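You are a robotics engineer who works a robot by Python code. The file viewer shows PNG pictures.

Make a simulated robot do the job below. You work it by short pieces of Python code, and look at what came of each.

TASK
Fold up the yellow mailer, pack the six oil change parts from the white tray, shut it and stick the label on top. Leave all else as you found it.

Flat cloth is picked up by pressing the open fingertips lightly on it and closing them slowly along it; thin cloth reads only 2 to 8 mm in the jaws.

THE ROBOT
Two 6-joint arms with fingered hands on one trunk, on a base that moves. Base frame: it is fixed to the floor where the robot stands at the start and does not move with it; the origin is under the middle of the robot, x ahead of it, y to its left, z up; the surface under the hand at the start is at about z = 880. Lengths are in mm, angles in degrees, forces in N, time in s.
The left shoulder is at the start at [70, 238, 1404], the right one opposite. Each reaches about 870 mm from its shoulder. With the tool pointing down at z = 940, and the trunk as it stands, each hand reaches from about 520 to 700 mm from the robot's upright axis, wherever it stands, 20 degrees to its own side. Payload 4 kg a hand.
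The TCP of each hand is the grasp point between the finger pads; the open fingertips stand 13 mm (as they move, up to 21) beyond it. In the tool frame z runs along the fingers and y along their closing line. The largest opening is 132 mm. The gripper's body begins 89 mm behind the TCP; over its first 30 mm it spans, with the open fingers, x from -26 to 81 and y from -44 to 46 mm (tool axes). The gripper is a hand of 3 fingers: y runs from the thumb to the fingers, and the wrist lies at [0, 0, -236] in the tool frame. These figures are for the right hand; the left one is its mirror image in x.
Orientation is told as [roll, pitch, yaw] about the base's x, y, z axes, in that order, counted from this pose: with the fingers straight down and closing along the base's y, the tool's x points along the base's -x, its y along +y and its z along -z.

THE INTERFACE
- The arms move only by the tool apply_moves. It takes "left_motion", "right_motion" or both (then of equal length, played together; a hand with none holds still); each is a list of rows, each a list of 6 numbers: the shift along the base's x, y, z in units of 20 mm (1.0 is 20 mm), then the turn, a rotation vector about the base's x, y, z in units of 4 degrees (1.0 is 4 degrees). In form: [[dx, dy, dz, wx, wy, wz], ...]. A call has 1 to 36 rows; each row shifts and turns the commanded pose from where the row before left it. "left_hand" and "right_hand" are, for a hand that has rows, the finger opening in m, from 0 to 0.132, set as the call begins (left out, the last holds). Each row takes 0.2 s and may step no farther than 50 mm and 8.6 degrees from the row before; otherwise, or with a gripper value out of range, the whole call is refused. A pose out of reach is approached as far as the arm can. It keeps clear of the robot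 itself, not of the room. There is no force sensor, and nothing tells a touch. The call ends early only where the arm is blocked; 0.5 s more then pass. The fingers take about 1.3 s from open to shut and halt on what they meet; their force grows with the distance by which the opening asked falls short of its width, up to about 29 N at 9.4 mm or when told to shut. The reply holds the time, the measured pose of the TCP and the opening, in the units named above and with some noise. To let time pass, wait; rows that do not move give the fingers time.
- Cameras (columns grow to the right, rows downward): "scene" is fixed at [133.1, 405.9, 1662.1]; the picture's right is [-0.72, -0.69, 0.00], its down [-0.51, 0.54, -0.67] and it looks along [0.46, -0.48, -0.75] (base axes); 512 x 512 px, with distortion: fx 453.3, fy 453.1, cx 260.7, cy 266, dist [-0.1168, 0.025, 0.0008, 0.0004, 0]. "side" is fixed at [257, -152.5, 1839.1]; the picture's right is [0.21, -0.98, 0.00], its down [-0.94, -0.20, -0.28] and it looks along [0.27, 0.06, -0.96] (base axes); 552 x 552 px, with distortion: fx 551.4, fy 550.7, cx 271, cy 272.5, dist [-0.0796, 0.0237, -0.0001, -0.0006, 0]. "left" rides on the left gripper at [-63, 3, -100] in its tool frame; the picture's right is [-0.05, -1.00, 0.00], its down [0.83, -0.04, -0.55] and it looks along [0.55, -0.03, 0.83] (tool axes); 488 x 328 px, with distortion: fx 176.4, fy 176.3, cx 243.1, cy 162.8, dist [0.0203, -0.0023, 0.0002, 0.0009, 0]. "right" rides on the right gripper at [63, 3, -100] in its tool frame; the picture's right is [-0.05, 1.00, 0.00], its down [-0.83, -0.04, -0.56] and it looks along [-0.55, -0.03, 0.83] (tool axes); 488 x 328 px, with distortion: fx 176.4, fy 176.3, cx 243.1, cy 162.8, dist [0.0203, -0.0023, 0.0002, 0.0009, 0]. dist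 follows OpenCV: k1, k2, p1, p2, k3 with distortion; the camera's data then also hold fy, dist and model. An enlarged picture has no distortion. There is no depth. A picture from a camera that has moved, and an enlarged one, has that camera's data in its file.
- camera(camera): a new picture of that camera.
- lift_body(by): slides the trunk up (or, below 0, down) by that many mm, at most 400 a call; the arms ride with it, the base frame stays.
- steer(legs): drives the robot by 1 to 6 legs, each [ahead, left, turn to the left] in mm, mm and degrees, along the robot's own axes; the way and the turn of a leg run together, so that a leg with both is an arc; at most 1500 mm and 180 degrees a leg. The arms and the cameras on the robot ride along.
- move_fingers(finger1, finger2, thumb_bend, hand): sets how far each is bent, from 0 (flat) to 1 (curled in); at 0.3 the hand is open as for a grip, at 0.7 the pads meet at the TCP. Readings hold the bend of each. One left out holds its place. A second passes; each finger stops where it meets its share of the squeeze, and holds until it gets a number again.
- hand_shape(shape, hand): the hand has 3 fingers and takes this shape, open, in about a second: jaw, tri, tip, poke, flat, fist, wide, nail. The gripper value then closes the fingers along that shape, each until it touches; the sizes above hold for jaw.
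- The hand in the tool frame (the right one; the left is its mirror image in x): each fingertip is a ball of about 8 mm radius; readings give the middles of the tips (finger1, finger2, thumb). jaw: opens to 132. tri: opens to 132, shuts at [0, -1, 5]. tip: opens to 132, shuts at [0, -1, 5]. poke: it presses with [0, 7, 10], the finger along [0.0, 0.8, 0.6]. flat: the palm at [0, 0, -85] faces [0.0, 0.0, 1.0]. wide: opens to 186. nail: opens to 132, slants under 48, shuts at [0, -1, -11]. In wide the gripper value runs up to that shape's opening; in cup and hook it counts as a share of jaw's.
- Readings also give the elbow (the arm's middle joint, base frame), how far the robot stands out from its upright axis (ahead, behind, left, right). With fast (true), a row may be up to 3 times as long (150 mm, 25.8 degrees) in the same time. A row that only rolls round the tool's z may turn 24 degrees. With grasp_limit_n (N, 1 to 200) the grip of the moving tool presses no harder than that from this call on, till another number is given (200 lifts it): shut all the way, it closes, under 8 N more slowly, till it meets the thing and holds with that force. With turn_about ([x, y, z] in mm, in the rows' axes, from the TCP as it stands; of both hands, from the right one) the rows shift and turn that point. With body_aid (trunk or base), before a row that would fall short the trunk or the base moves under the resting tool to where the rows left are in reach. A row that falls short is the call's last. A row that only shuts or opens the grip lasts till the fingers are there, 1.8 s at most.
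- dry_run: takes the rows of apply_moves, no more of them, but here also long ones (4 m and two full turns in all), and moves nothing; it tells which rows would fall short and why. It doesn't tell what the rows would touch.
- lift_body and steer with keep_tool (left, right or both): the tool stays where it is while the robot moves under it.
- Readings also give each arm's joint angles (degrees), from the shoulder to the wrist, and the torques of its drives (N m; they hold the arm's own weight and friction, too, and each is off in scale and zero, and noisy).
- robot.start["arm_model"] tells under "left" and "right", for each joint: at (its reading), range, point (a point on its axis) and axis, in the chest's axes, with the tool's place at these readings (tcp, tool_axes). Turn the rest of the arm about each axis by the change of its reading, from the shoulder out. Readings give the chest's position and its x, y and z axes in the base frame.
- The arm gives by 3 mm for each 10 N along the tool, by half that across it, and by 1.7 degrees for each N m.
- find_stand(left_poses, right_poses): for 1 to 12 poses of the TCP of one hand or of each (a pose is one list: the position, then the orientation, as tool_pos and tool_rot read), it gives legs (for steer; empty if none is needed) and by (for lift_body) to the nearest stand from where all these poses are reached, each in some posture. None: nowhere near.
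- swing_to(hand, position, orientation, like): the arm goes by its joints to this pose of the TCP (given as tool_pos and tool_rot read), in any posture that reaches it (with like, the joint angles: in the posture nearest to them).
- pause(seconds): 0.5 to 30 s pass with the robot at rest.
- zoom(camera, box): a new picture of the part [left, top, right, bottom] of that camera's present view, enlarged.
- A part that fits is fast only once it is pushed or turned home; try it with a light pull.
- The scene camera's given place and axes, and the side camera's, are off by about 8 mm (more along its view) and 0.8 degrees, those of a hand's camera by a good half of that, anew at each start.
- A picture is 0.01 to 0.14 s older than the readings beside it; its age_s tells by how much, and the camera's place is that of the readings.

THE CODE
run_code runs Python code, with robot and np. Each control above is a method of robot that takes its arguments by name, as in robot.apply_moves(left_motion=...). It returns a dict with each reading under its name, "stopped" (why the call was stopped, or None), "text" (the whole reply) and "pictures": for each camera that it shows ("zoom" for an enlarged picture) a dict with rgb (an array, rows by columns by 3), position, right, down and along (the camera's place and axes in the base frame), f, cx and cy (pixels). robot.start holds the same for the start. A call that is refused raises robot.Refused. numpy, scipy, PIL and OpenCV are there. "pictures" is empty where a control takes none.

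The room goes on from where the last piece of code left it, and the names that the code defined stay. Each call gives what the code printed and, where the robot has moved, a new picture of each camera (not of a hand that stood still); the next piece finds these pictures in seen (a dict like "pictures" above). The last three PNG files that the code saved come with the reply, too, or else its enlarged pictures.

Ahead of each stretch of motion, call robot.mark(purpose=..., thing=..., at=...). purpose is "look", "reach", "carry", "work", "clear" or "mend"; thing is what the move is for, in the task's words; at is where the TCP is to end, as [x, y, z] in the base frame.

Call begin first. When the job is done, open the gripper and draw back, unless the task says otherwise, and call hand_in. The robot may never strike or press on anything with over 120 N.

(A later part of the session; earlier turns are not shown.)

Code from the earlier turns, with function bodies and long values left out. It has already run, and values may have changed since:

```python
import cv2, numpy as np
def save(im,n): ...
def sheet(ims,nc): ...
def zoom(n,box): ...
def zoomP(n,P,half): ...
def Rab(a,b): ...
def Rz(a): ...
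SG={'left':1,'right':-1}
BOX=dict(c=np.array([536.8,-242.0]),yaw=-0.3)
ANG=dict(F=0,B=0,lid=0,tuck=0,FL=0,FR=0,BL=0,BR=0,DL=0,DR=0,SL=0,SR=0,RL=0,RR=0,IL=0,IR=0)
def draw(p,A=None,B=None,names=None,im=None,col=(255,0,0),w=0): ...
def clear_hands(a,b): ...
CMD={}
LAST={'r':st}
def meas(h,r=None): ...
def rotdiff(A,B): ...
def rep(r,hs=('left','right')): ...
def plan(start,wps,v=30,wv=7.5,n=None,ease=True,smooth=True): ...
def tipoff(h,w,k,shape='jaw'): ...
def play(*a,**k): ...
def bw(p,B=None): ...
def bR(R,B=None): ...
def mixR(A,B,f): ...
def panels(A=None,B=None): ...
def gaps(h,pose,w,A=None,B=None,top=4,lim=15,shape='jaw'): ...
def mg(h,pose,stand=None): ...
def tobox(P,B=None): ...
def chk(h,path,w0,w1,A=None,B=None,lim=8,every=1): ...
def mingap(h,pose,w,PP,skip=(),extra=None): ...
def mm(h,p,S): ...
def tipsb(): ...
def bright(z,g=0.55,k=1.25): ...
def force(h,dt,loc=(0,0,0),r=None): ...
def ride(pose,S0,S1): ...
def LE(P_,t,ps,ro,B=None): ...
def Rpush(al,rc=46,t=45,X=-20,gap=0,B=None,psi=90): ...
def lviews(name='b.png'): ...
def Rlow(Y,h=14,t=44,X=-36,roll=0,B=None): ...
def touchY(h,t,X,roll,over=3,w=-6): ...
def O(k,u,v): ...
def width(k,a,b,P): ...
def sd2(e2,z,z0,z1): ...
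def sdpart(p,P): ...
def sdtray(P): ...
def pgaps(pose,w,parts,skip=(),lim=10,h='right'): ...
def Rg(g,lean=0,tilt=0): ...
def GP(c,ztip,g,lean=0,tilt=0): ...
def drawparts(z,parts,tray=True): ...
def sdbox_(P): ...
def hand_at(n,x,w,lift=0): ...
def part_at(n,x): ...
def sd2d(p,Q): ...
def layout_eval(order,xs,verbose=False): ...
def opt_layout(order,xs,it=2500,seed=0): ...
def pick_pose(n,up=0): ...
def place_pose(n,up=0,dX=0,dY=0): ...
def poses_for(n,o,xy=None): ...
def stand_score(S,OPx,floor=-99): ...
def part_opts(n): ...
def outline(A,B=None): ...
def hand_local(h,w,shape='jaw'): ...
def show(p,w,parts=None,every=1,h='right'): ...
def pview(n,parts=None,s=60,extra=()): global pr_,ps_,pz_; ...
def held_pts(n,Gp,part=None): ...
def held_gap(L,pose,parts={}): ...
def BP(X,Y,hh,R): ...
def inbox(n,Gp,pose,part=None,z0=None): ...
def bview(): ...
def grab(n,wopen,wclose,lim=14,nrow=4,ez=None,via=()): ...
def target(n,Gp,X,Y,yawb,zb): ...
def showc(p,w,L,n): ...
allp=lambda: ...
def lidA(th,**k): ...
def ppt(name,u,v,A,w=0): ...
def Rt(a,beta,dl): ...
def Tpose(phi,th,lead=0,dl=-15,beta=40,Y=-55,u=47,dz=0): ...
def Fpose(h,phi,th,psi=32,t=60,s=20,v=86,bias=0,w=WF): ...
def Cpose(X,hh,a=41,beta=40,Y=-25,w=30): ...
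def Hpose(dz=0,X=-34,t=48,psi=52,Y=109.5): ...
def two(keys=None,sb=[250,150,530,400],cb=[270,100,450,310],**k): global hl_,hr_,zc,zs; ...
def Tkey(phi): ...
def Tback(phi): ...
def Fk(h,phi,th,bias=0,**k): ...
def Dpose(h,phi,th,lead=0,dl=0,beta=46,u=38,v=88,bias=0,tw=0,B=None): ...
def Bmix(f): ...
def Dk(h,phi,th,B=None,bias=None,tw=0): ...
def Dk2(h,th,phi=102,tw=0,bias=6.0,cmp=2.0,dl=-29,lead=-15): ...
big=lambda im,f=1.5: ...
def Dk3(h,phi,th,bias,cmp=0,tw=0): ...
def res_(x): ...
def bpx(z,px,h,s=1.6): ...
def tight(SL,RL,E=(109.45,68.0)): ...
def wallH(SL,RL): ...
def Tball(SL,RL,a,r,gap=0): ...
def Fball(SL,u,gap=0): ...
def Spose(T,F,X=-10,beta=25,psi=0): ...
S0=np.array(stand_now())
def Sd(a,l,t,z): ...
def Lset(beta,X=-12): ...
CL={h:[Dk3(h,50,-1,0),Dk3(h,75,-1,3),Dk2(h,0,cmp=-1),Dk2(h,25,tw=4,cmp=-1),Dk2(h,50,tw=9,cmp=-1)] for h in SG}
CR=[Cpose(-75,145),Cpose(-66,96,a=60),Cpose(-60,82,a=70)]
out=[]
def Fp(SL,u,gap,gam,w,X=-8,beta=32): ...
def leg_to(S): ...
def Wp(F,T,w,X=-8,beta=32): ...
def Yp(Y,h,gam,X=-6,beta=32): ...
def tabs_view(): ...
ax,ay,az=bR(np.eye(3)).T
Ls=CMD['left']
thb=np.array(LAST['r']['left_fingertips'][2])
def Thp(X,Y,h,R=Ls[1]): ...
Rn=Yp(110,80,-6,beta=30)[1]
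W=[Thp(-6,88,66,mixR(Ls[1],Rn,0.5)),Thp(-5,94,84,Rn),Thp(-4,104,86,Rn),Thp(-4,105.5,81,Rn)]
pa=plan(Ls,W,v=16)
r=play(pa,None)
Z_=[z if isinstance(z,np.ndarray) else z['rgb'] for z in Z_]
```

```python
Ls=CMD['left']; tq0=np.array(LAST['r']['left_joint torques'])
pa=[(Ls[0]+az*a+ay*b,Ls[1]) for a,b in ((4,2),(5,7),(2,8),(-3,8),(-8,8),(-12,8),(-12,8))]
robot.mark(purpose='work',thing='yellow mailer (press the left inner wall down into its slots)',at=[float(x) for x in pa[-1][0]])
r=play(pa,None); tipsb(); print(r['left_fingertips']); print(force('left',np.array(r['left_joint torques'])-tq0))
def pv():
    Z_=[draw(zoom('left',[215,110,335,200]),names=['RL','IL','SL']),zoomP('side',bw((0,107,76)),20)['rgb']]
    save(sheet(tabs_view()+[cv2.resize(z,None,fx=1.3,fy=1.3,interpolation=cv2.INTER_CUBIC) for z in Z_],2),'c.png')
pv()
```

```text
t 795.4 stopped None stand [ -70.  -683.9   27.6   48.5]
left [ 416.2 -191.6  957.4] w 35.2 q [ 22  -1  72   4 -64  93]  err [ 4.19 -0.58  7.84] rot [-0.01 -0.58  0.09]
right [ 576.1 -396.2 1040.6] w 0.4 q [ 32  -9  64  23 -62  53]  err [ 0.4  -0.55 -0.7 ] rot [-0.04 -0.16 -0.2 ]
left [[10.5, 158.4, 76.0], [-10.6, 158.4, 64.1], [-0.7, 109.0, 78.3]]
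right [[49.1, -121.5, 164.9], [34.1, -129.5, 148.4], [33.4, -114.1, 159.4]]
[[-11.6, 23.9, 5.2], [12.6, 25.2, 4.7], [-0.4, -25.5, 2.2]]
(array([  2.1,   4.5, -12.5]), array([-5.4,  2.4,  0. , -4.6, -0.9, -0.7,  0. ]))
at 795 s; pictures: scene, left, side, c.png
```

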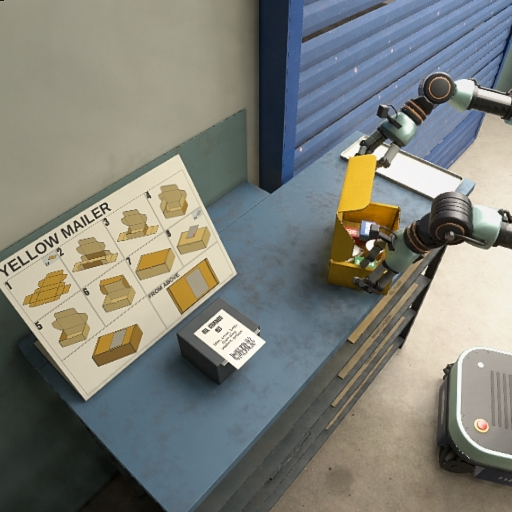

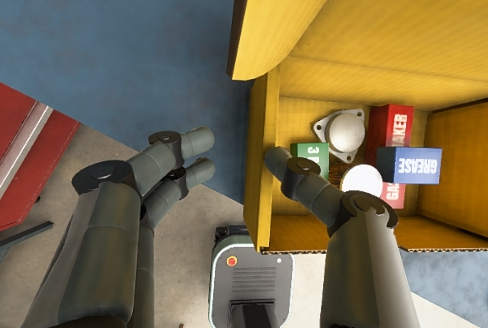

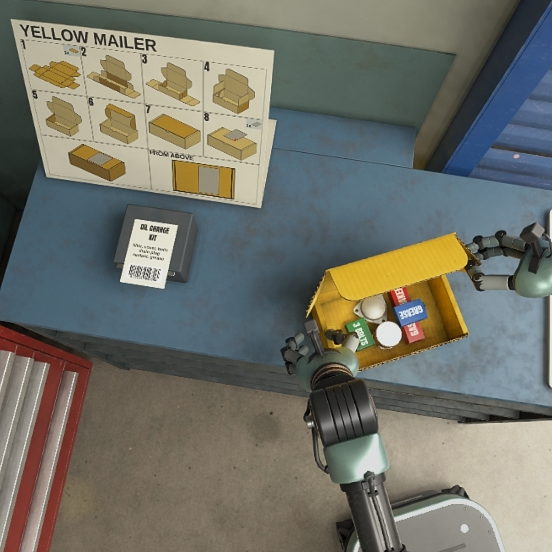

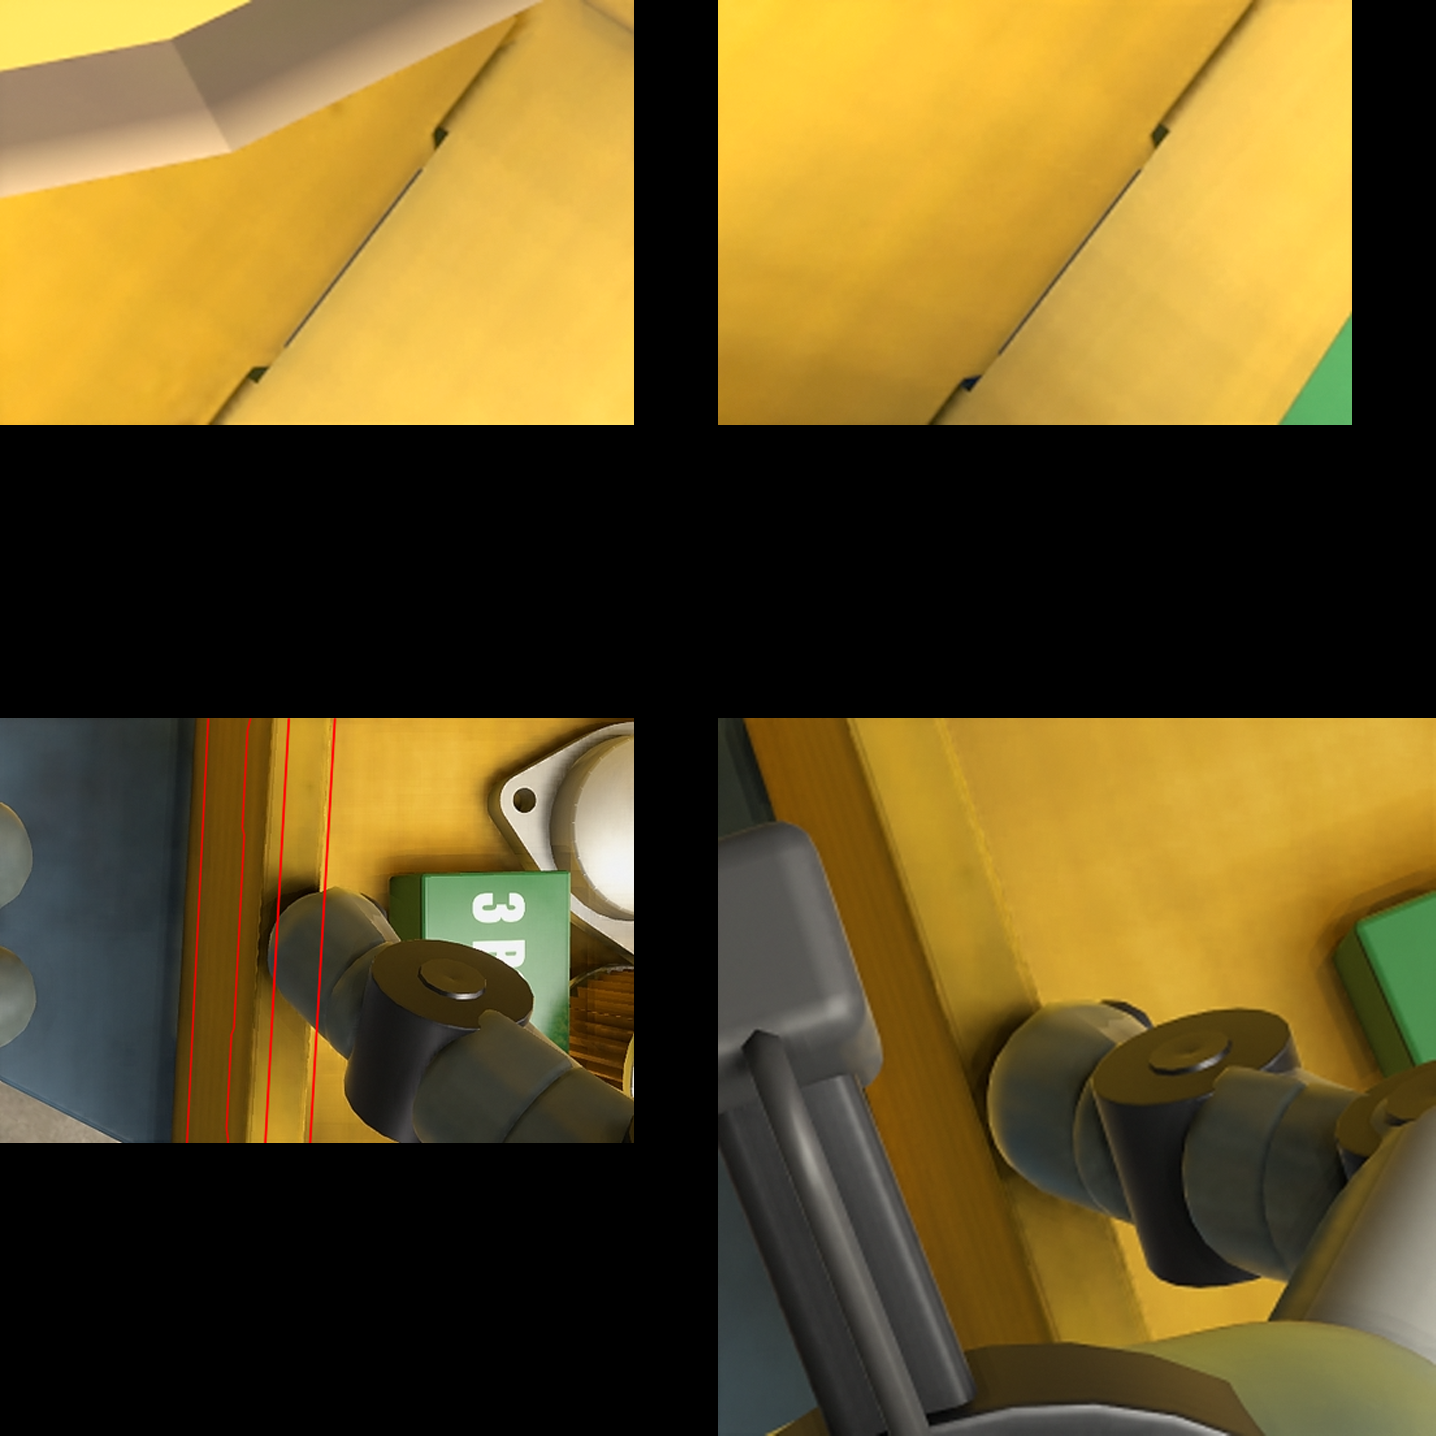

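```python
Ls=CMD['left']
pa=[(Ls[0]-az*a-ax*c,Ls[1]) for a,c in ((4,0.7),(9,1.5),(13,2),(13,2))]
robot.mark(purpose='work',thing='yellow mailer (press the left inner wall down into its slots)',at=[float(x) for x in pa[-1][0]])
r=play(pa,None); tipsb(); print(r['left_fingertips']); print(force('left',np.array(r['left_joint torques'])-tq0)); pv()
```

```text
t 796.6 stopped None stand [ -70.  -683.8   27.6   49.1]
left [ 411.9 -195.8  935.5] w 33.6 q [ 21  -1  70   3 -61  93]  err [ 1.63 -3.8  -1.06] rot [ 0.1   0.2  -0.11]
right [ 574.9 -395.2 1042.3] w 0.3 q [ 32  -9  65  23 -62  53]  err [-0.8   0.45  1.  ] rot [-0.12 -0.11 -0.1 ]
left [[4.7, 156.8, 54.1], [-16.5, 157.0, 42.4], [-6.0, 103.6, 54.1]]
right [[48.6, -120.0, 166.6], [33.5, -128.1, 150.1], [32.9, -112.6, 161.1]]
[[-11.6, 23.9, 5.2], [12.6, 25.2, 4.7], [0.3, -29.1, 4.6]]
(array([ 0.9,  3.5, -2.8]), array([-0.4,  2. ,  0. , -0.6, -0.6,  0.2,  0. ]))
at 797 s; pictures: scene, left, side, c.png
```

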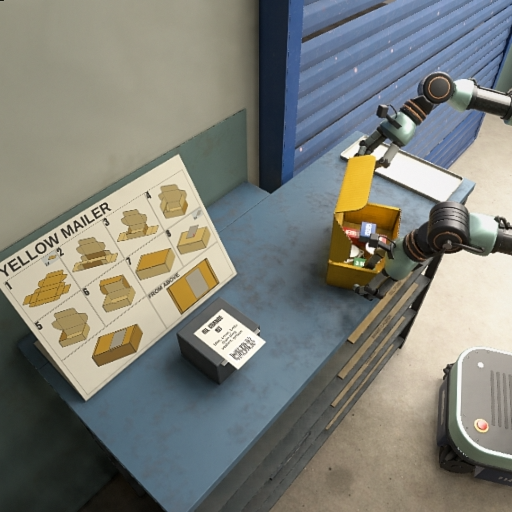

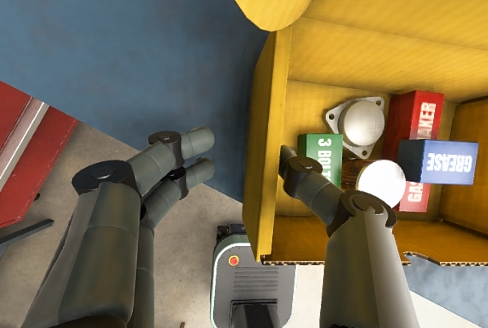

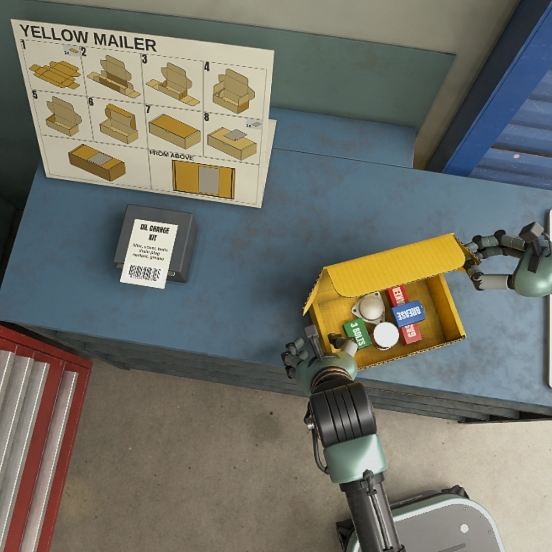

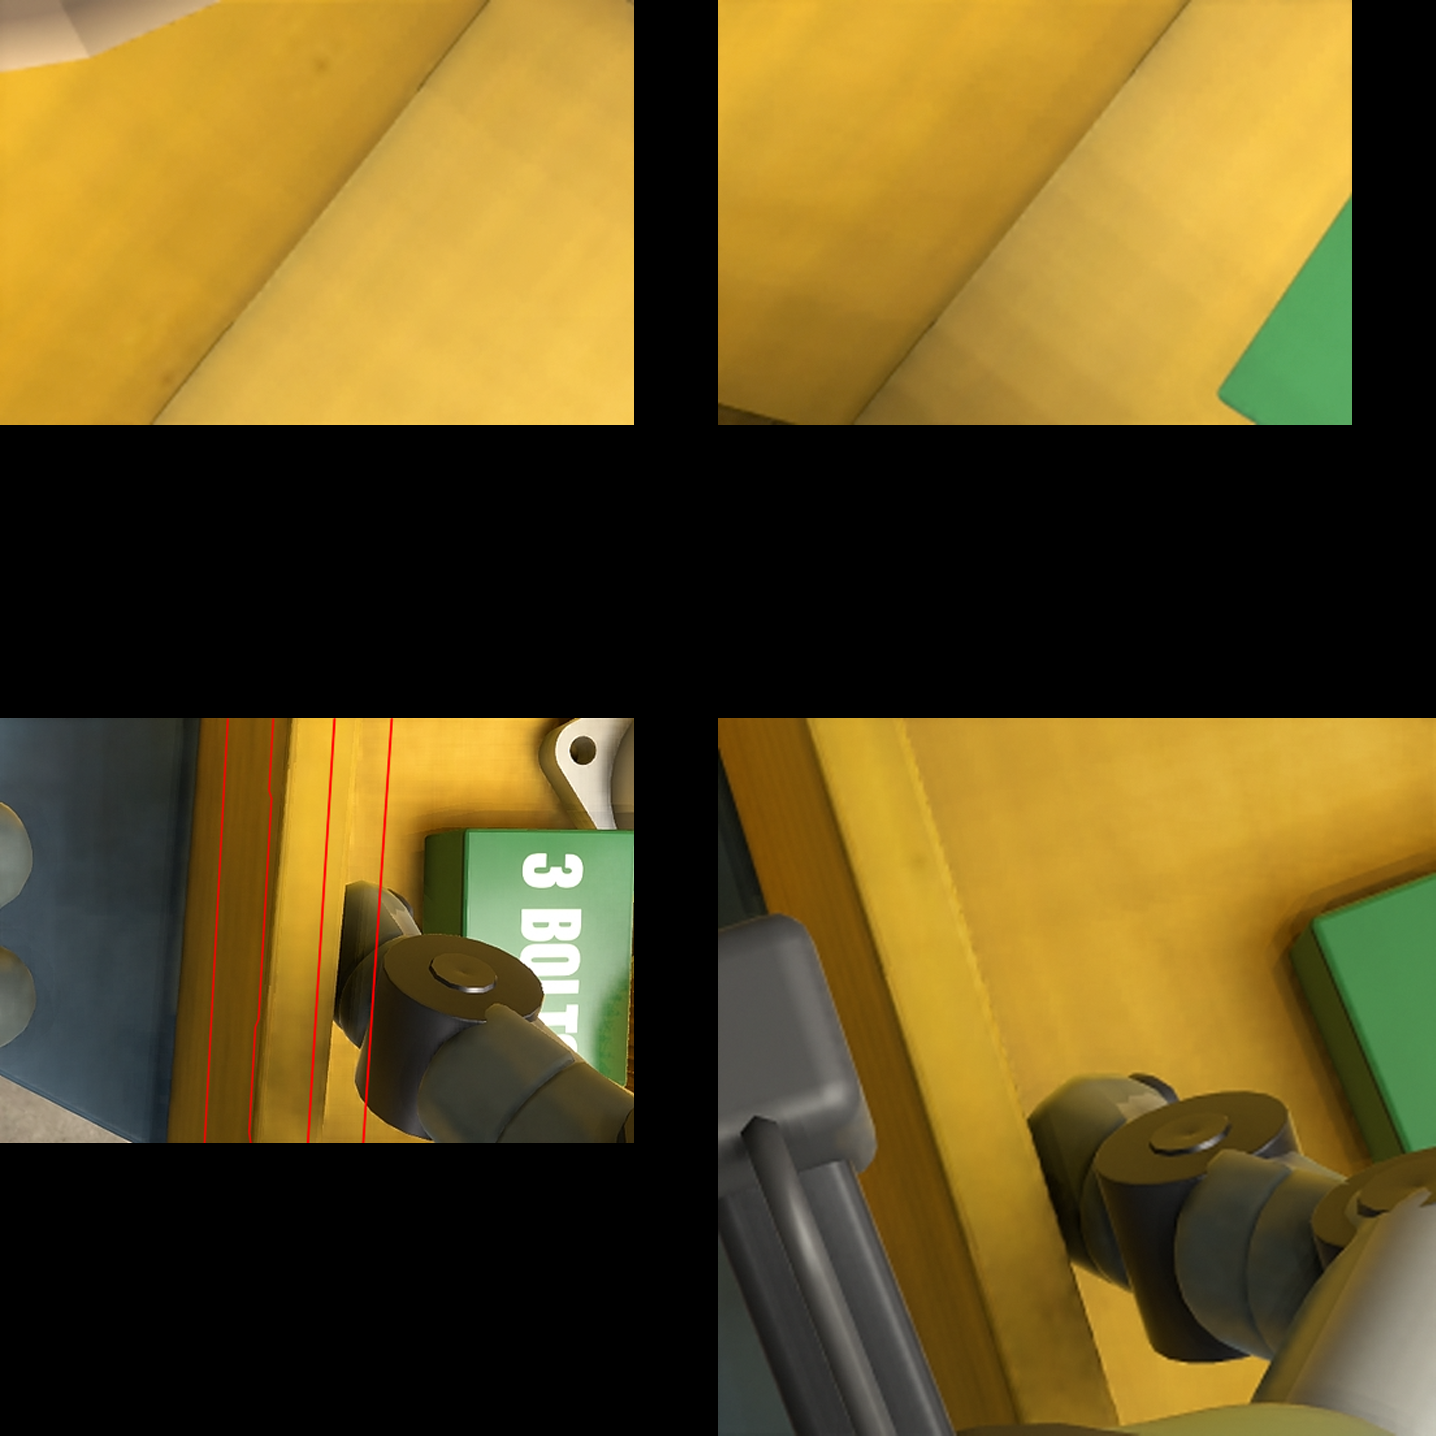

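```python
ANG.update(SL=90,RL=90,IL=88,DL=47,DR=60)
two(('lid','DL','DR'),sb=[230,170,510,420],cb=[280,130,450,320])
print(ANG)
```

```text
box [ 482.98 -303.05   27.86] {'lid': (-1.9, 137), 'DL': (44.9, 73), 'DR': (57.9, 10)} n 573 rms 0.91
left [[-0.7, 152.3, 54.1], [-21.9, 151.8, 42.4], [-9.9, 98.7, 54.1]]
right [[50.9, -123.3, 166.6], [36.0, -131.7, 150.1], [35.0, -116.3, 161.1]]
{'F': 84.5, 'B': 88.7, 'lid': np.float64(-1.8776201782956068), 'tuck': 73, 'FL': 90, 'FR': 90, 'BL': 90, 'BR': 90, 'DL': np.float64(44.944799689737174), 'DR': np.float64(57.907351147355136), 'SL': 90, 'SR': 90, 'RL': 90, 'RR': 86, 'IL': 88, 'IR': 94, 'pitch': 0, 'roll': 0, 'up': 0}
at 797 s; pictures: a.png
```

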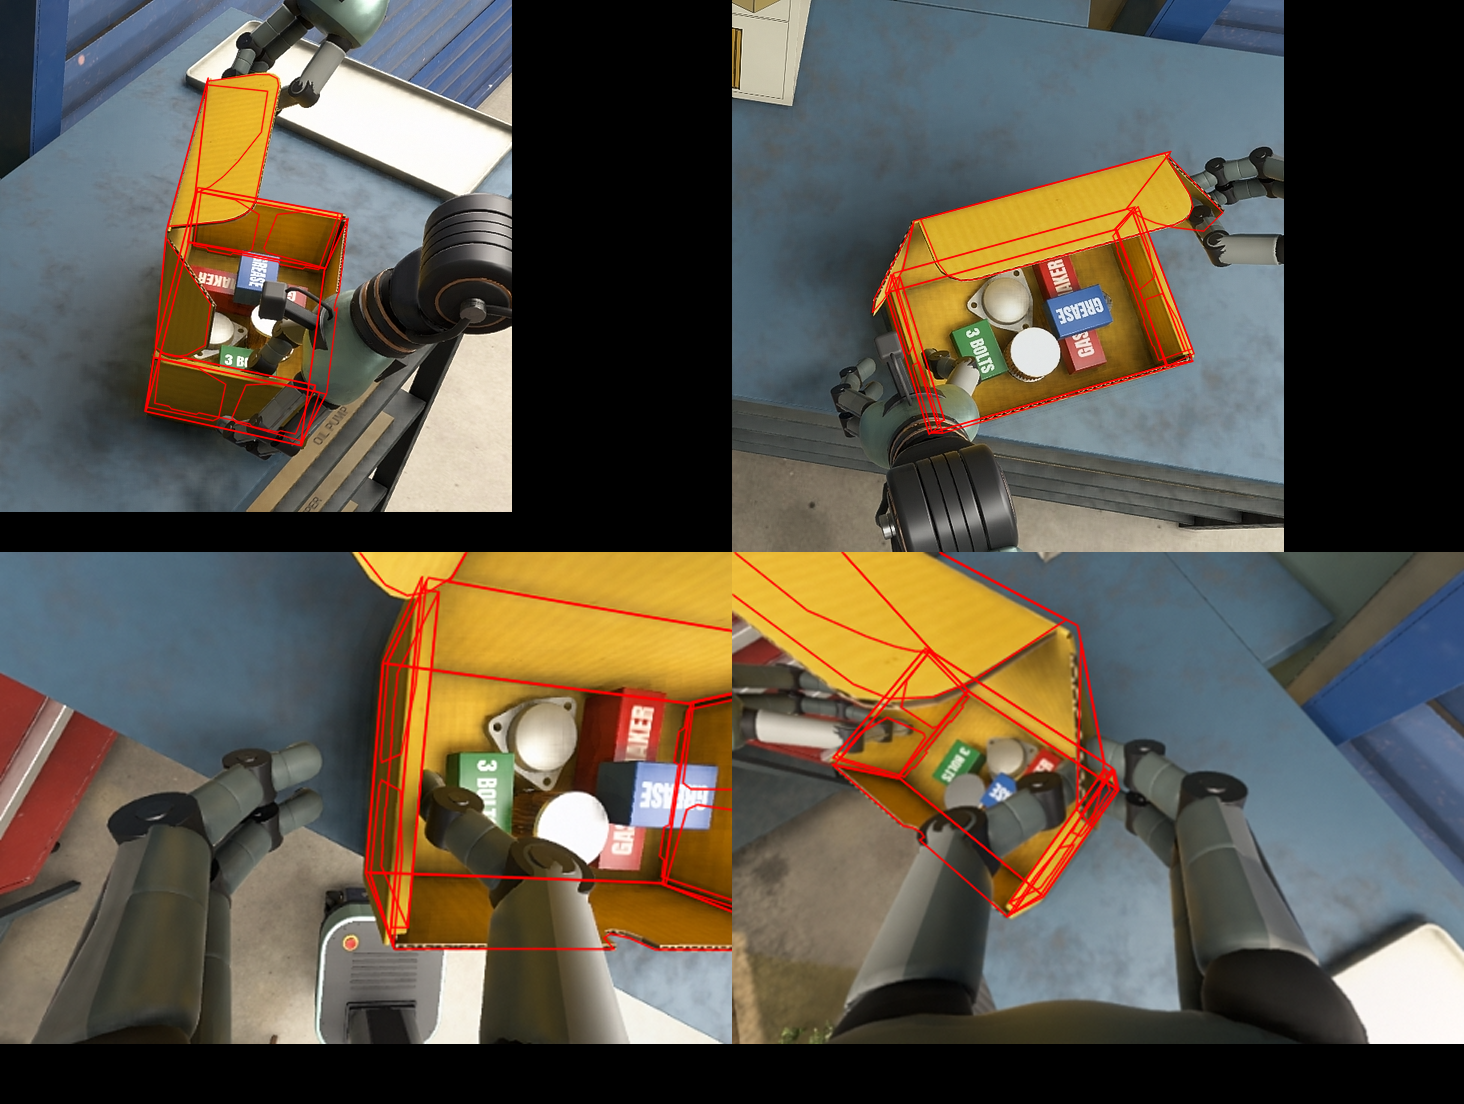

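```python
def Kpose(th,phi,a,u=36,Y=-40,beta=42,w=32,gap=0,h='right'):
    T=ppt('tuck',u,Y,lidA(th,tuck=phi),-(9.5+gap)); R=Rt(a,beta if h=='right' else -beta,0); return (T-R@tipoff(h,w,'th'),R)
KK=[(50,73,24,42,10),(50,73,24,42,0),(50,90,27,39,0),(50,104,30,36,0),(62,104,42,36,0),(69,100,46,36,0)]
for th,phi,a,u,g in KK:
    p=Kpose(th,phi,a,u,gap=g); A=lidA(th,tuck=phi,DL=95,DR=88)
    print(th,phi,np.round(tobox(p[0])).astype(int),np.round(tobox(p[0]-236*p[1][:,2])).astype(int),mg('right',p,S0),gaps('right',p,32,A,top=4,lim=20),clear_hands(('left',*Dk2('left',50,tw=9),2),('right',*p,32)))
CL={h:[Dk3(h,47 if h=='left' else 58,-1,0),Dk3(h,75,-1,3),Dk2(h,8,cmp=-1),Dk2(h,25,tw=4,cmp=-1),Dk2(h,50,tw=9,cmp=-1)] for h in SG}
CR=[Kpose(th,phi,a,u,gap=g) for th,phi,a,u,g in KK]
out=[]
for a in (30,15,0,-20,-40,-60):
  for l in (-15,0,15,30,45):
    for z in (49,0,-50):
        S=Sd(a,l,0,z)
        c1=min(mm('left',p,S) for p in CL['left']); c2=min(mm('right',p,S) for p in CL['right']); c3=min(mm('right',p,S) for p in CR)
        out.append((round(min(c1,c2,c3),1),a,l,z,round(c1),round(c2),round(c3)))
out.sort(reverse=True)
for o in out[:8]: print(o)
print([o for o in out if o[3]==49][:8])
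```

```text
Traceback (most recent call last):
  File "code427", line 6, in <module>
    print(th,phi,np.round(tobox(p[0])).astype(int),np.round(tobox(p[0]-236*p[1][:,2])).astype(int),mg('right',p,S0),gaps('right',p,32,A,top=4,lim=20),clear_hands(('left',*Dk2('left',50,tw=9),2),('right',*p,32)))
                                                                                                   ~~^^^^^^^^^^^^^^
  File "code101", line 35, in mg
    s=aik(h,pose[0],pose[1],stand or stand_now())
                            ^^^^^^^^^^^^^^^^^^^^
ValueError: The truth value of an array with more than one element is ambiguous. Use a.any() or a.all()
at 797 s; pictures: none, as the robot has not moved
```

```python
S0=tuple(float(x) for x in S0)
for th,phi,a,u,g in KK:
    p=Kpose(th,phi,a,u,gap=g); A=lidA(th,tuck=phi,DL=95,DR=88)
    print(th,phi,np.round(tobox(p[0])).astype(int),np.round(tobox(p[0]-236*p[1][:,2])).astype(int),mg('right',p,S0),gaps('right',p,32,A,top=4,lim=20),clear_hands(('left',*Dk2('left',50,tw=9),2),('right',*p,32)))
CL={h:[Dk3(h,47 if h=='left' else 58,-1,0),Dk3(h,75,-1,3),Dk2(h,8,cmp=-1),Dk2(h,25,tw=4,cmp=-1),Dk2(h,50,tw=9,cmp=-1)] for h in SG}
CR=[Kpose(th,phi,a,u,gap=g) for th,phi,a,u,g in KK]
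out=[]
for a in (30,15,0,-20,-40,-60):
  for l in (-15,0,15,30,45):
    for z in (49,0,-50):
        S=Sd(a,l,0,z)
        c1=min(mm('left',p,S) for p in CL['left']); c2=min(mm('right',p,S) for p in CL['right']); c3=min(mm('right',p,S) for p in CR)
        out.append((round(min(c1,c2,c3),1),a,l,z,round(c1),round(c2),round(c3)))
out.sort(reverse=True)
for o in out[:8]: print(o)
print([o for o in out if o[3]==49][:8])
```

```text
50 73 [-56 -43 160] [-127 -201  320] (9, [15, -5, 89, 37, -83, -7]) [(-3.5, 'lid', 'f2tip', 131, -48), (-3.5, 'tuck', 'f2tip', -5, -48)] ('th-thtip', 108.7)
50 73 [-50 -43 151] [-122 -201  311] (9, [15, -5, 87, 38, -81, -8]) [(-6.8, 'lid', 'f2tip', 121, -48), (-2.0, 'tuck', 'f2tip', -5, -48)] ('th-thtip', 104.7)
50 90 [-43 -43 143] [-123 -201  300] (9, [15, -5, 85, 38, -77, -11]) [(-7.0, 'lid', 'f2tip', 111, -48), (-0.5, 'tuck', 'thtip', 39, -39)] ('th-thtip', 100.9)
50 104 [-36 -43 140] [-123 -201  292] (10, [15, -5, 84, 39, -74, -14]) [(-3.9, 'lid', 'f2tip', 105, -48), (-0.4, 'tuck', 'thtip', 35, -40)] ('th-thtip', 99.2)
62 104 [-48 -43 117] [-165 -201  247] (10, [7, -5, 86, 44, -62, -28]) [(-3.9, 'lid', 'f2tip', 105, -48), (-0.5, 'tuck', 'thtip', 35, -39), (18.3, 'F', 'thtip', 96, 47)] ('th-f1tip', 94.8)
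69 100 [-54 -43 103] [-180 -201  225] (11, [4, -5, 85, 48, -57, -35]) [(-5.1, 'lid', 'f2tip', 105, -48), (-0.4, 'tuck', 'thtip', 35, -40), (2.8, 'F', 'thtip', 80, 43)] ('th-f1tip', 90.3)
(12.4, -60, 0, 49, 12, 16, 12)
(11.2, -40, 0, 49, 12, 16, 11)
(11.0, -20, 0, 49, 11, 15, 11)
(10.7, -60, 0, 0, 11, 15, 11)
(9.9, -40, 0, 0, 11, 15, 10)
(9.8, -60, 0, -50, 10, 14, 10)
(9.4, -20, 0, 0, 10, 14, 9)
(9.1, 0, 0, 49, 11, 15, 9)
[(12.4, -60, 0, 49, 12, 16, 12), (11.2, -40, 0, 49, 12, 16, 11), (11.0, -20, 0, 49, 11, 15, 11), (9.1, 0, 0, 49, 11, 15, 9), (8.7, 15, 0, 49, 11, 15, 9), (8.2, 30, 0, 49, 10, 15, 8), (7.8, -60, -15, 49, 17, 11, 8), (7.6, -60, 15, 49, 8, 20, 17)]
at 797 s; pictures: none, as the robot has not moved
```

```python
ax,ay,az=bR(np.eye(3)).T
TH0=ANG['lid']+ANG['B']-90; print(TH0)
Ls=CMD['left']; print(np.round(tobox(Ls[0]),1),np.round(tobox(meas('left')[0]),1))
q=Dk3('left',46,TH0,0); eu=panels()['DL'][0][:,0]
L1=(Ls[0]-7*ay+3*az,Ls[1])
W=[(Ls[0]-9*ay+34*az-2*ax,mixR(Ls[1],q[1],0.12)),(q[0]+44*eu-38*az-8*ay,mixR(Ls[1],q[1],0.65)),(q[0]+30*eu-5*az,q[1]),q]
pa=[(Ls[0]-4*ay+az,Ls[1]),L1]+plan(L1,W,v=17,wv=6.5)
chk('left',pa,34,44,lim=16)
print(np.round(rotdiff(q[1],Ls[1]),1))
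```

```text
-3.177620178295598
[-12.4 132.2  56.4] [-12.7 128.   55.3]
0 [-12 128  57] 44 (21, [22, -1, 68, 3, -60, 93]) [(-1.4, 'IL', 'thtip', 14, 9), (3.3, 'FL', 'thtip', 62, 49), (5.8, 'SL', 'thtip', 55, 9)]
1 [-12 125  59] 44 (21, [22, -2, 69, 3, -61, 93]) [(1.6, 'IL', 'thtip', 12, 9), (6.3, 'FL', 'thtip', 62, 51), (7.3, 'RL', 'thtip', 18, 9)]
2 [-14 124  68] 44 (21, [22, -2, 71, 4, -62, 92]) [(3.1, 'IL', 'thtip', 4, 10), (3.8, 'RL', 'thtip', 19, 10), (9.1, 'FL', 'thtip', 61, 60)]
3 [-14 123  83] 44 (21, [21, -1, 74, 6, -64, 89]) [(8.5, 'IL', 'thtip', -11, 13), (8.5, 'RL', 'thtip', 20, 13), (14.0, 'SL', 'thtip', 81, 13)]
4 [-14 124  95] 44 (23, [21, 0, 76, 10, -65, 84]) []
5 [ -8 131 104] 44 (25, [21, 3, 76, 16, -65, 77]) []
6 [  1 142 112] 44 (29, [23, 6, 74, 23, -65, 70]) []
7 [  9 151 120] 44 (31, [25, 9, 71, 30, -65, 62]) []
8 [ 14 154 129] 44 (33, [27, 10, 69, 36, -65, 55]) []
9 [ 17 154 143] 44 (34, [29, 12, 68, 40, -67, 48]) []
10 [ 21 153 156] 44 (35, [31, 13, 65, 45, -69, 42]) []
11 [ 27 149 160] 44 (32, [33, 13, 63, 46, -70, 38]) []
12 [ 38 138 162] 44 (28, [35, 11, 60, 45, -69, 37]) []
13 [ 44 130 163] 44 (26, [37, 10, 57, 44, -68, 37]) []
[  4.6 -13.5 -43.4]
at 797 s; pictures: none, as the robot has not moved
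```

```python
robot.mark(purpose='reach',thing='dust flaps of the lid',at=[float(x) for x in pa[-1][0]])
r=play(pa,None,lw=44); tipsb()
pre={h:meas(h) for h in SG}; err0={h:meas(h)[0]-CMD[h][0] for h in SG}
SC=Sd(-35,0,0,49); print(leg_to(SC))
r=robot.steer(legs=[leg_to(SC)],keep_tool='both'); rep(r)
for h in SG: print(h,np.round(meas(h)[0]-pre[h][0],1),np.round(rotdiff(meas(h)[1],pre[h][1]),1))
two(('lid','DL','DR'),sb=[230,170,510,420],cb=[280,130,450,320])
save(sheet([cv2.resize(bright(zoomP(h,bw((X,Y,3)),11),0.75,1.05),None,fx=1.3,fy=1.3,interpolation=cv2.INTER_CUBIC) for h,X,Y in (('right',35,105),('right',-35,105),('left',35,-105),('left',-35,-105))],2),'b.png')
```

```text
t 799.9 stopped None stand [ -70.  -683.9   27.6   49.6]
left [ 461.1 -170.6 1043.1] w 44.2 q [ 35  10  61  43 -69  38]  err [-0.15 -3.52  0.22] rot [ 0.11  0.08 -0.09]
right [ 574.7 -395.1 1042.2] w 0.3 q [ 32  -9  65  23 -62  53]  err [-1.    0.55  0.9 ] rot [-0.16 -0.17 -0.07]
left [[72.1, 140.5, 166.0], [59.3, 152.5, 150.0], [23.2, 103.2, 162.3]]
right [[50.7, -123.1, 166.5], [35.9, -131.6, 150.0], [34.8, -116.1, 161.0]]
[11.732124169479148, 82.9268710525944, 0.1999999999999993]
t 802.2 stopped None stand [ -98.8 -601.7   28.    48.5]
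left [ 460.8 -168.1 1042.7] w 44.2 q [ 32   0  67  33 -69  44]  err [-0.45 -1.02 -0.18] rot [ 0.16 -0.03  0.28]
right [ 574.8 -393.7 1042. ] w 0.3 q [ 28   1  71  33 -66  50]  err [-0.9   1.95  0.7 ] rot [-0.09 -0.04  0.17]
left [-0.3  2.5 -0.4] [ 0.  -0.1  0.4]
right [ 0.1  1.4 -0.2] [0.1 0.1 0.2]
box [ 481.77 -300.99   26.97] {'lid': (-2.8, 121), 'DL': (46.2, 30), 'DR': (105.2, 17)} n 524 rms 0.85
left [[70.8, 141.8, 165.7], [57.8, 153.5, 149.6], [22.8, 103.4, 161.9]]
right [[53.5, -123.4, 166.3], [38.8, -132.1, 149.8], [37.5, -116.8, 160.9]]
at 802 s; pictures: scene, left, side, a.png, b.png
```

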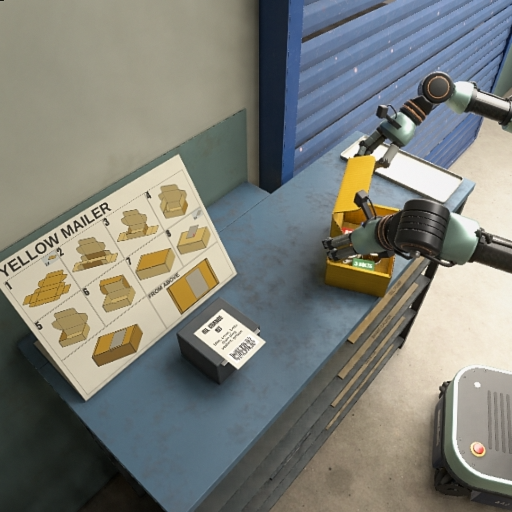

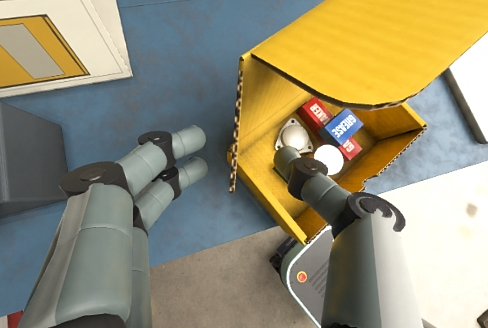

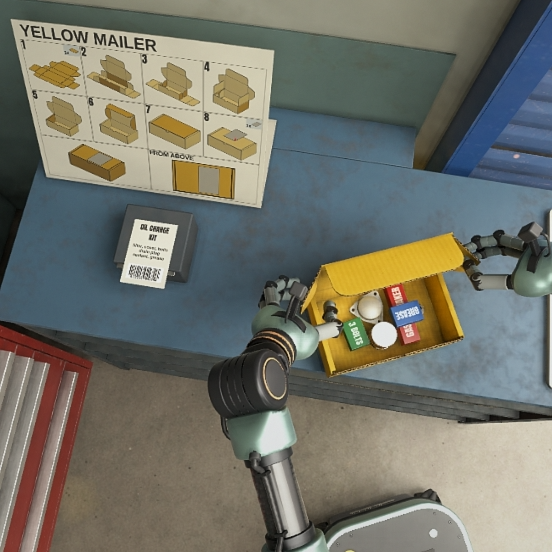

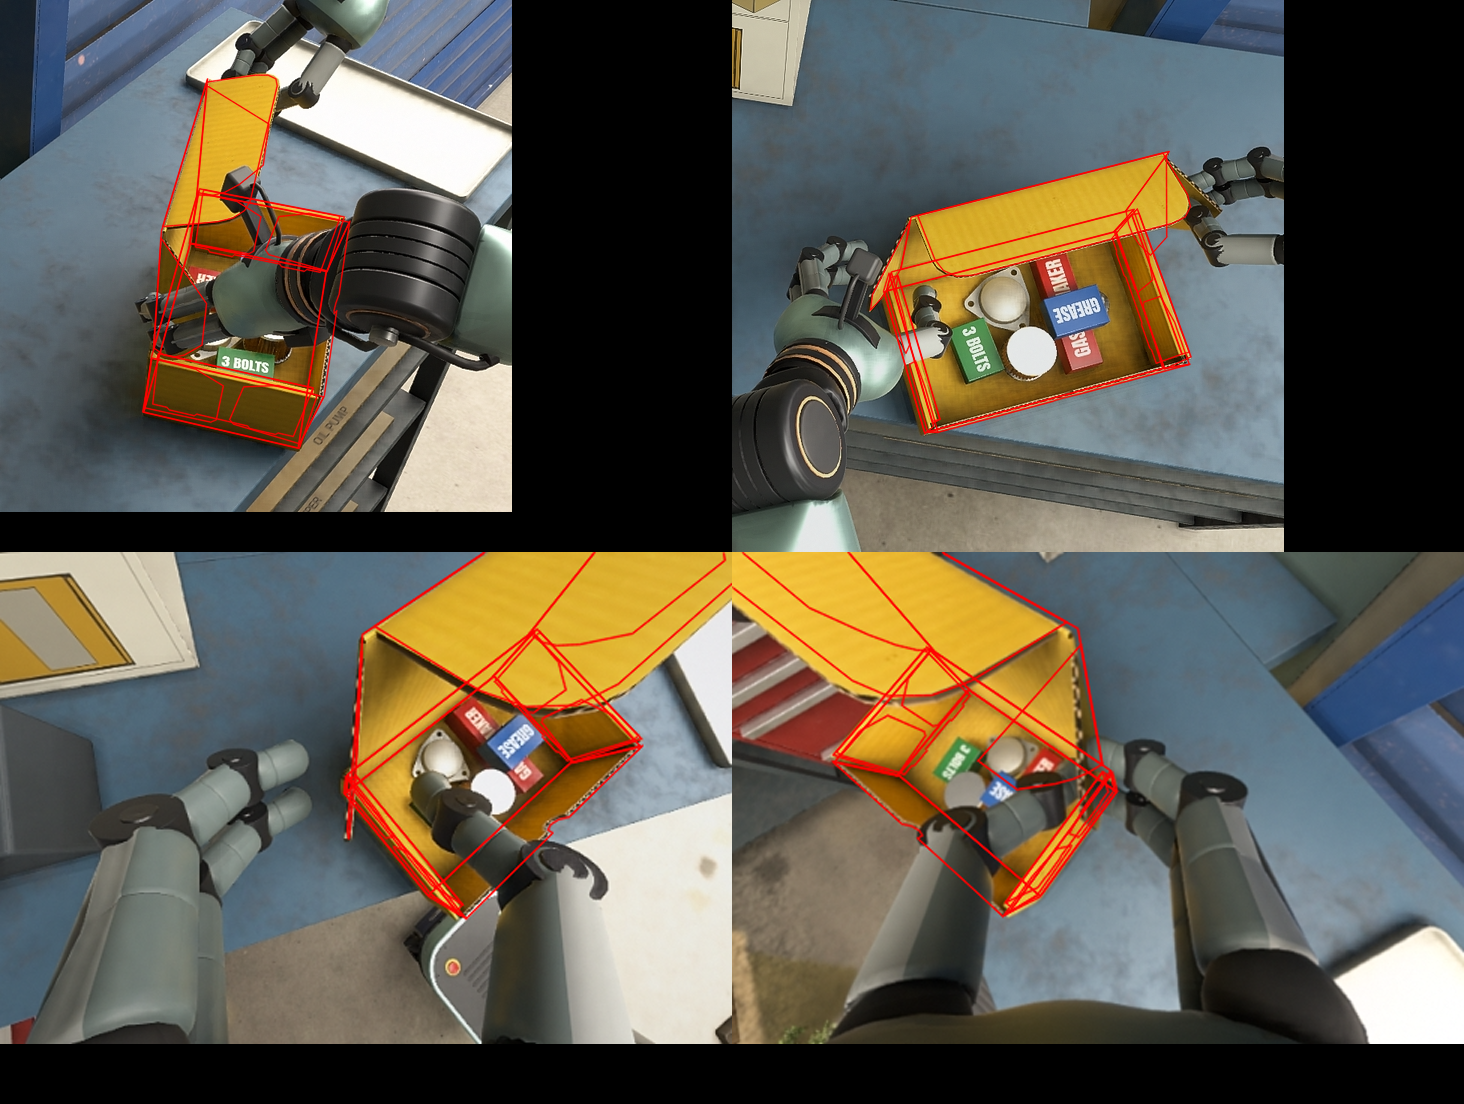

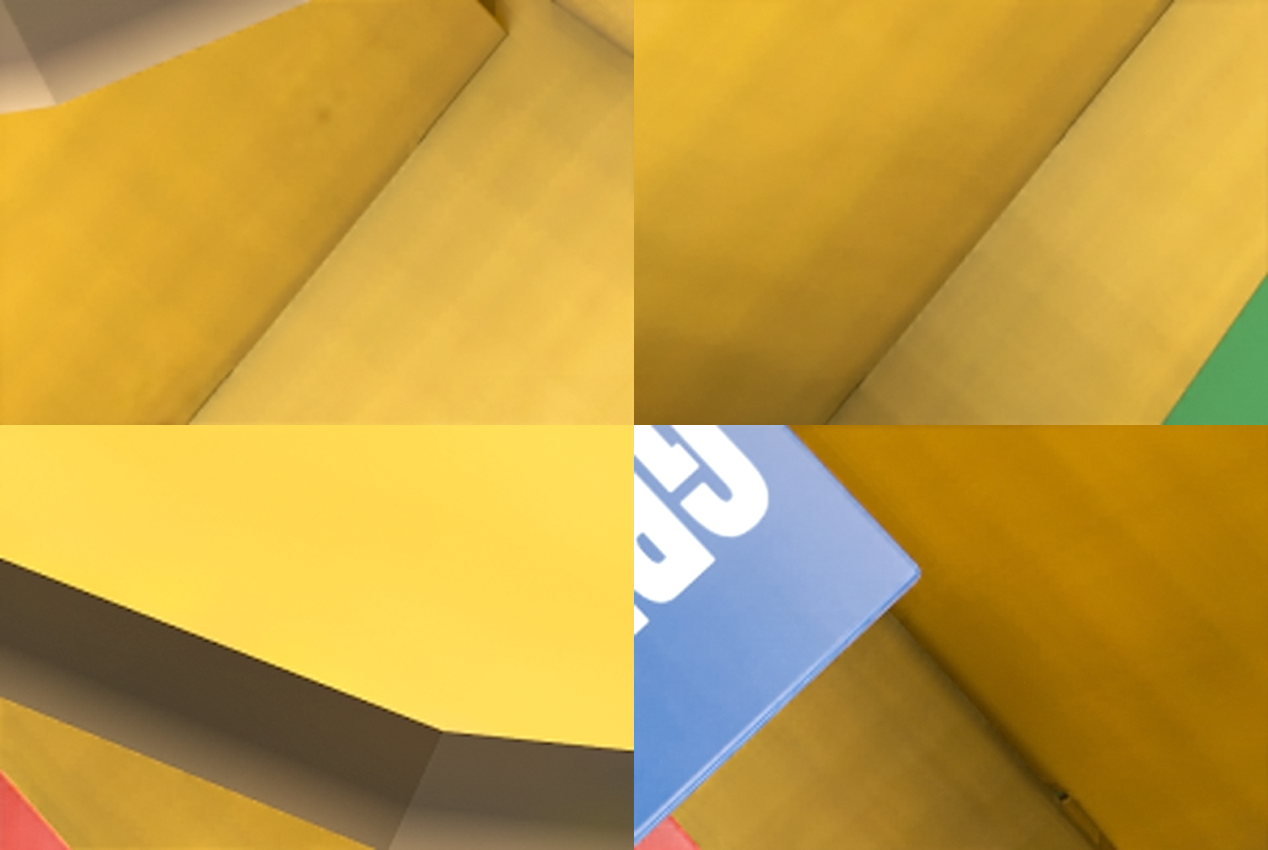

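```python
ANG.update(DR=58,DL=46,tuck=74)
CMD['left']=(meas('left')[0]-[0,-0.5,0],CMD['left'][1]); CMD['right']=(meas('right')[0]-[-0.5,0.5,0.5],CMD['right'][1])
ax,ay,az=bR(np.eye(3)).T; Rs=CMD['right']; A={**ANG,'DR':47}
print(np.round(Rz(-BOX['yaw'])@Rs[1],2))
Rp_=bR(Rab([0.42,0.44,-0.79],[0.45,-0.86,-0.2])); print(np.round(Rz(-BOX['yaw'])@Rp_,2),np.round(rotdiff(Rp_,Rs[1]),1))
def ThR(X,Y,h,R=Rp_,w=36): return (bw([X,Y,h])-R@tipoff('right',w,'th'),R)
eu=panels(A)['DR'][0][:,0]
W=[(Rs[0]+14*eu-4*az-2*ay,mixR(Rs[1],Rp_,0.1)),(Rs[0]+36*eu-26*az-8*ax,mixR(Rs[1],Rp_,0.5)),ThR(-18,-108,100),ThR(-18,-108,86)]
pb=[Rs]+plan(Rs,W,v=17)
chk('right',pb,2,36,A,lim=16)
print(mg('right',ThR(-18,-108,55)))
```

```text
[[ 0.59  0.62  0.52]
 [ 0.38 -0.78  0.5 ]
 [ 0.71 -0.1  -0.7 ]]
[[ 0.78  0.47  0.42]
 [ 0.27 -0.85  0.44]
 [ 0.57 -0.23 -0.79]] [-4.8 11.4 -8. ]
0 [  41 -125  161] 18 (24, [29, 1, 70, 34, -66, 50]) [(0.3, 'DR', 'f2tip', 45, 76)]
1 [  37 -131  160] 36 (25, [28, 2, 71, 34, -67, 51]) [(10.4, 'DR', 'f2tip', 53, 74)]
2 [  28 -140  156] 36 (26, [27, 3, 73, 34, -68, 52]) [(11.8, 'DR', 'f2tip', 66, 69)]
3 [  17 -147  149] 36 (26, [25, 4, 74, 34, -69, 54]) [(12.8, 'DR', 'f1tip', 63, 77)]
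4 [   8 -150  139] 36 (26, [24, 4, 75, 34, -69, 56]) [(13.1, 'DR', 'f1tip', 72, 66)]
5 [   2 -146  128] 36 (26, [24, 3, 75, 32, -70, 58]) [(9.3, 'DR', 'f1tip', 73, 54)]
6 [  -4 -139  117] 36 (24, [23, 2, 74, 30, -69, 60]) [(10.7, 'DR', 'f1tip', 72, 41)]
7 [  -7 -134  104] 36 (23, [23, 1, 72, 29, -69, 61]) []
8 [  -8 -133   91] 36 (23, [24, 1, 69, 29, -67, 61]) [(11.9, 'IR', 'thtip', -21, -18), (11.9, 'RR', 'thtip', 6, -18), (12.9, 'SR', 'thtip', 91, -18)]
9 [  -8 -133   84] 36 (23, [24, 1, 68, 29, -66, 61]) [(4.9, 'IR', 'thtip', -14, -18), (4.9, 'RR', 'thtip', 6, -18), (6.2, 'SR', 'thtip', 84, -18)]
(23, [24, 1, 61, 30, -61, 57])
at 802 s; pictures: none, as the robot has not moved
```

```python
W=[(Rs[0]+14*eu-4*az-2*ay,mixR(Rs[1],Rp_,0.1)),(Rs[0]+36*eu-26*az-8*ax,mixR(Rs[1],Rp_,0.5)),ThR(-18,-109,100),ThR(-18,-108,84)]
pb=[Rs]+plan(Rs,W,v=17)
Ls=CMD['left']; n_=panels()['DL'][0][:,2]
pl=[(Ls[0]-2.0*n_,Ls[1])]
robot.mark(purpose='reach',thing='yellow mailer (top of the right side wall)',at=[float(x) for x in pb[-1][0]])
r=play(pl,pb,lw=0,rw=36); print(r['left_fingertips'],r['right_fingertips'])
ANG.update(DR=47,DL=49)
two(('lid',),sb=[270,160,550,410],cb=[280,110,460,320])
def rv():
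    Z_=[bright(zoomP('left',bw((-35,-105,3)),11),0.75,1.05),bright(zoomP('scene',bw((35,-105,3)),12),0.7,1.1),draw(zoom('right',[153,110,273,200]),names=['RR','IR','SR']),zoomP('side',bw((-18,-107,76)),20)['rgb']]
    save(sheet([cv2.resize(z,None,fx=1.3,fy=1.3,interpolation=cv2.INTER_CUBIC) for z in Z_],2),'c.png')
rv()
```

```text
t 805.3 stopped None stand [ -98.7 -601.9   28.    48.4]
left [ 460.5 -165.  1042. ] w 0.0 q [ 32   1  67  33 -69  44]  err [-0.88  0.69 -0.6 ] rot [0.25 0.05 0.15]
right [ 536.8 -424.8  963.3] w 36.1 q [ 23   0  69  29 -67  60]  err [ 1.61 -2.04  1.32] rot [0.13 0.12 0.36]
[[-11.6, 6.7, 4.9], [12.0, 6.6, 4.7], [0.1, -5.2, 3.6]] [[12.1, 26.0, 6.4], [-11.5, 25.9, 5.1], [0.0, -27.0, 3.4]]
box [ 481.62 -301.03   26.69] {'lid': (-1.8, 128)} n 567 rms 0.96
left [[55.6, 128.3, 165.9], [42.2, 139.1, 149.8], [40.5, 125.4, 159.4]]
right [[18.1, -151.1, 78.9], [-0.7, -158.3, 66.6], [-17.8, -110.9, 86.6]]
at 805 s; pictures: scene, right, left, side, a.png, c.png
```

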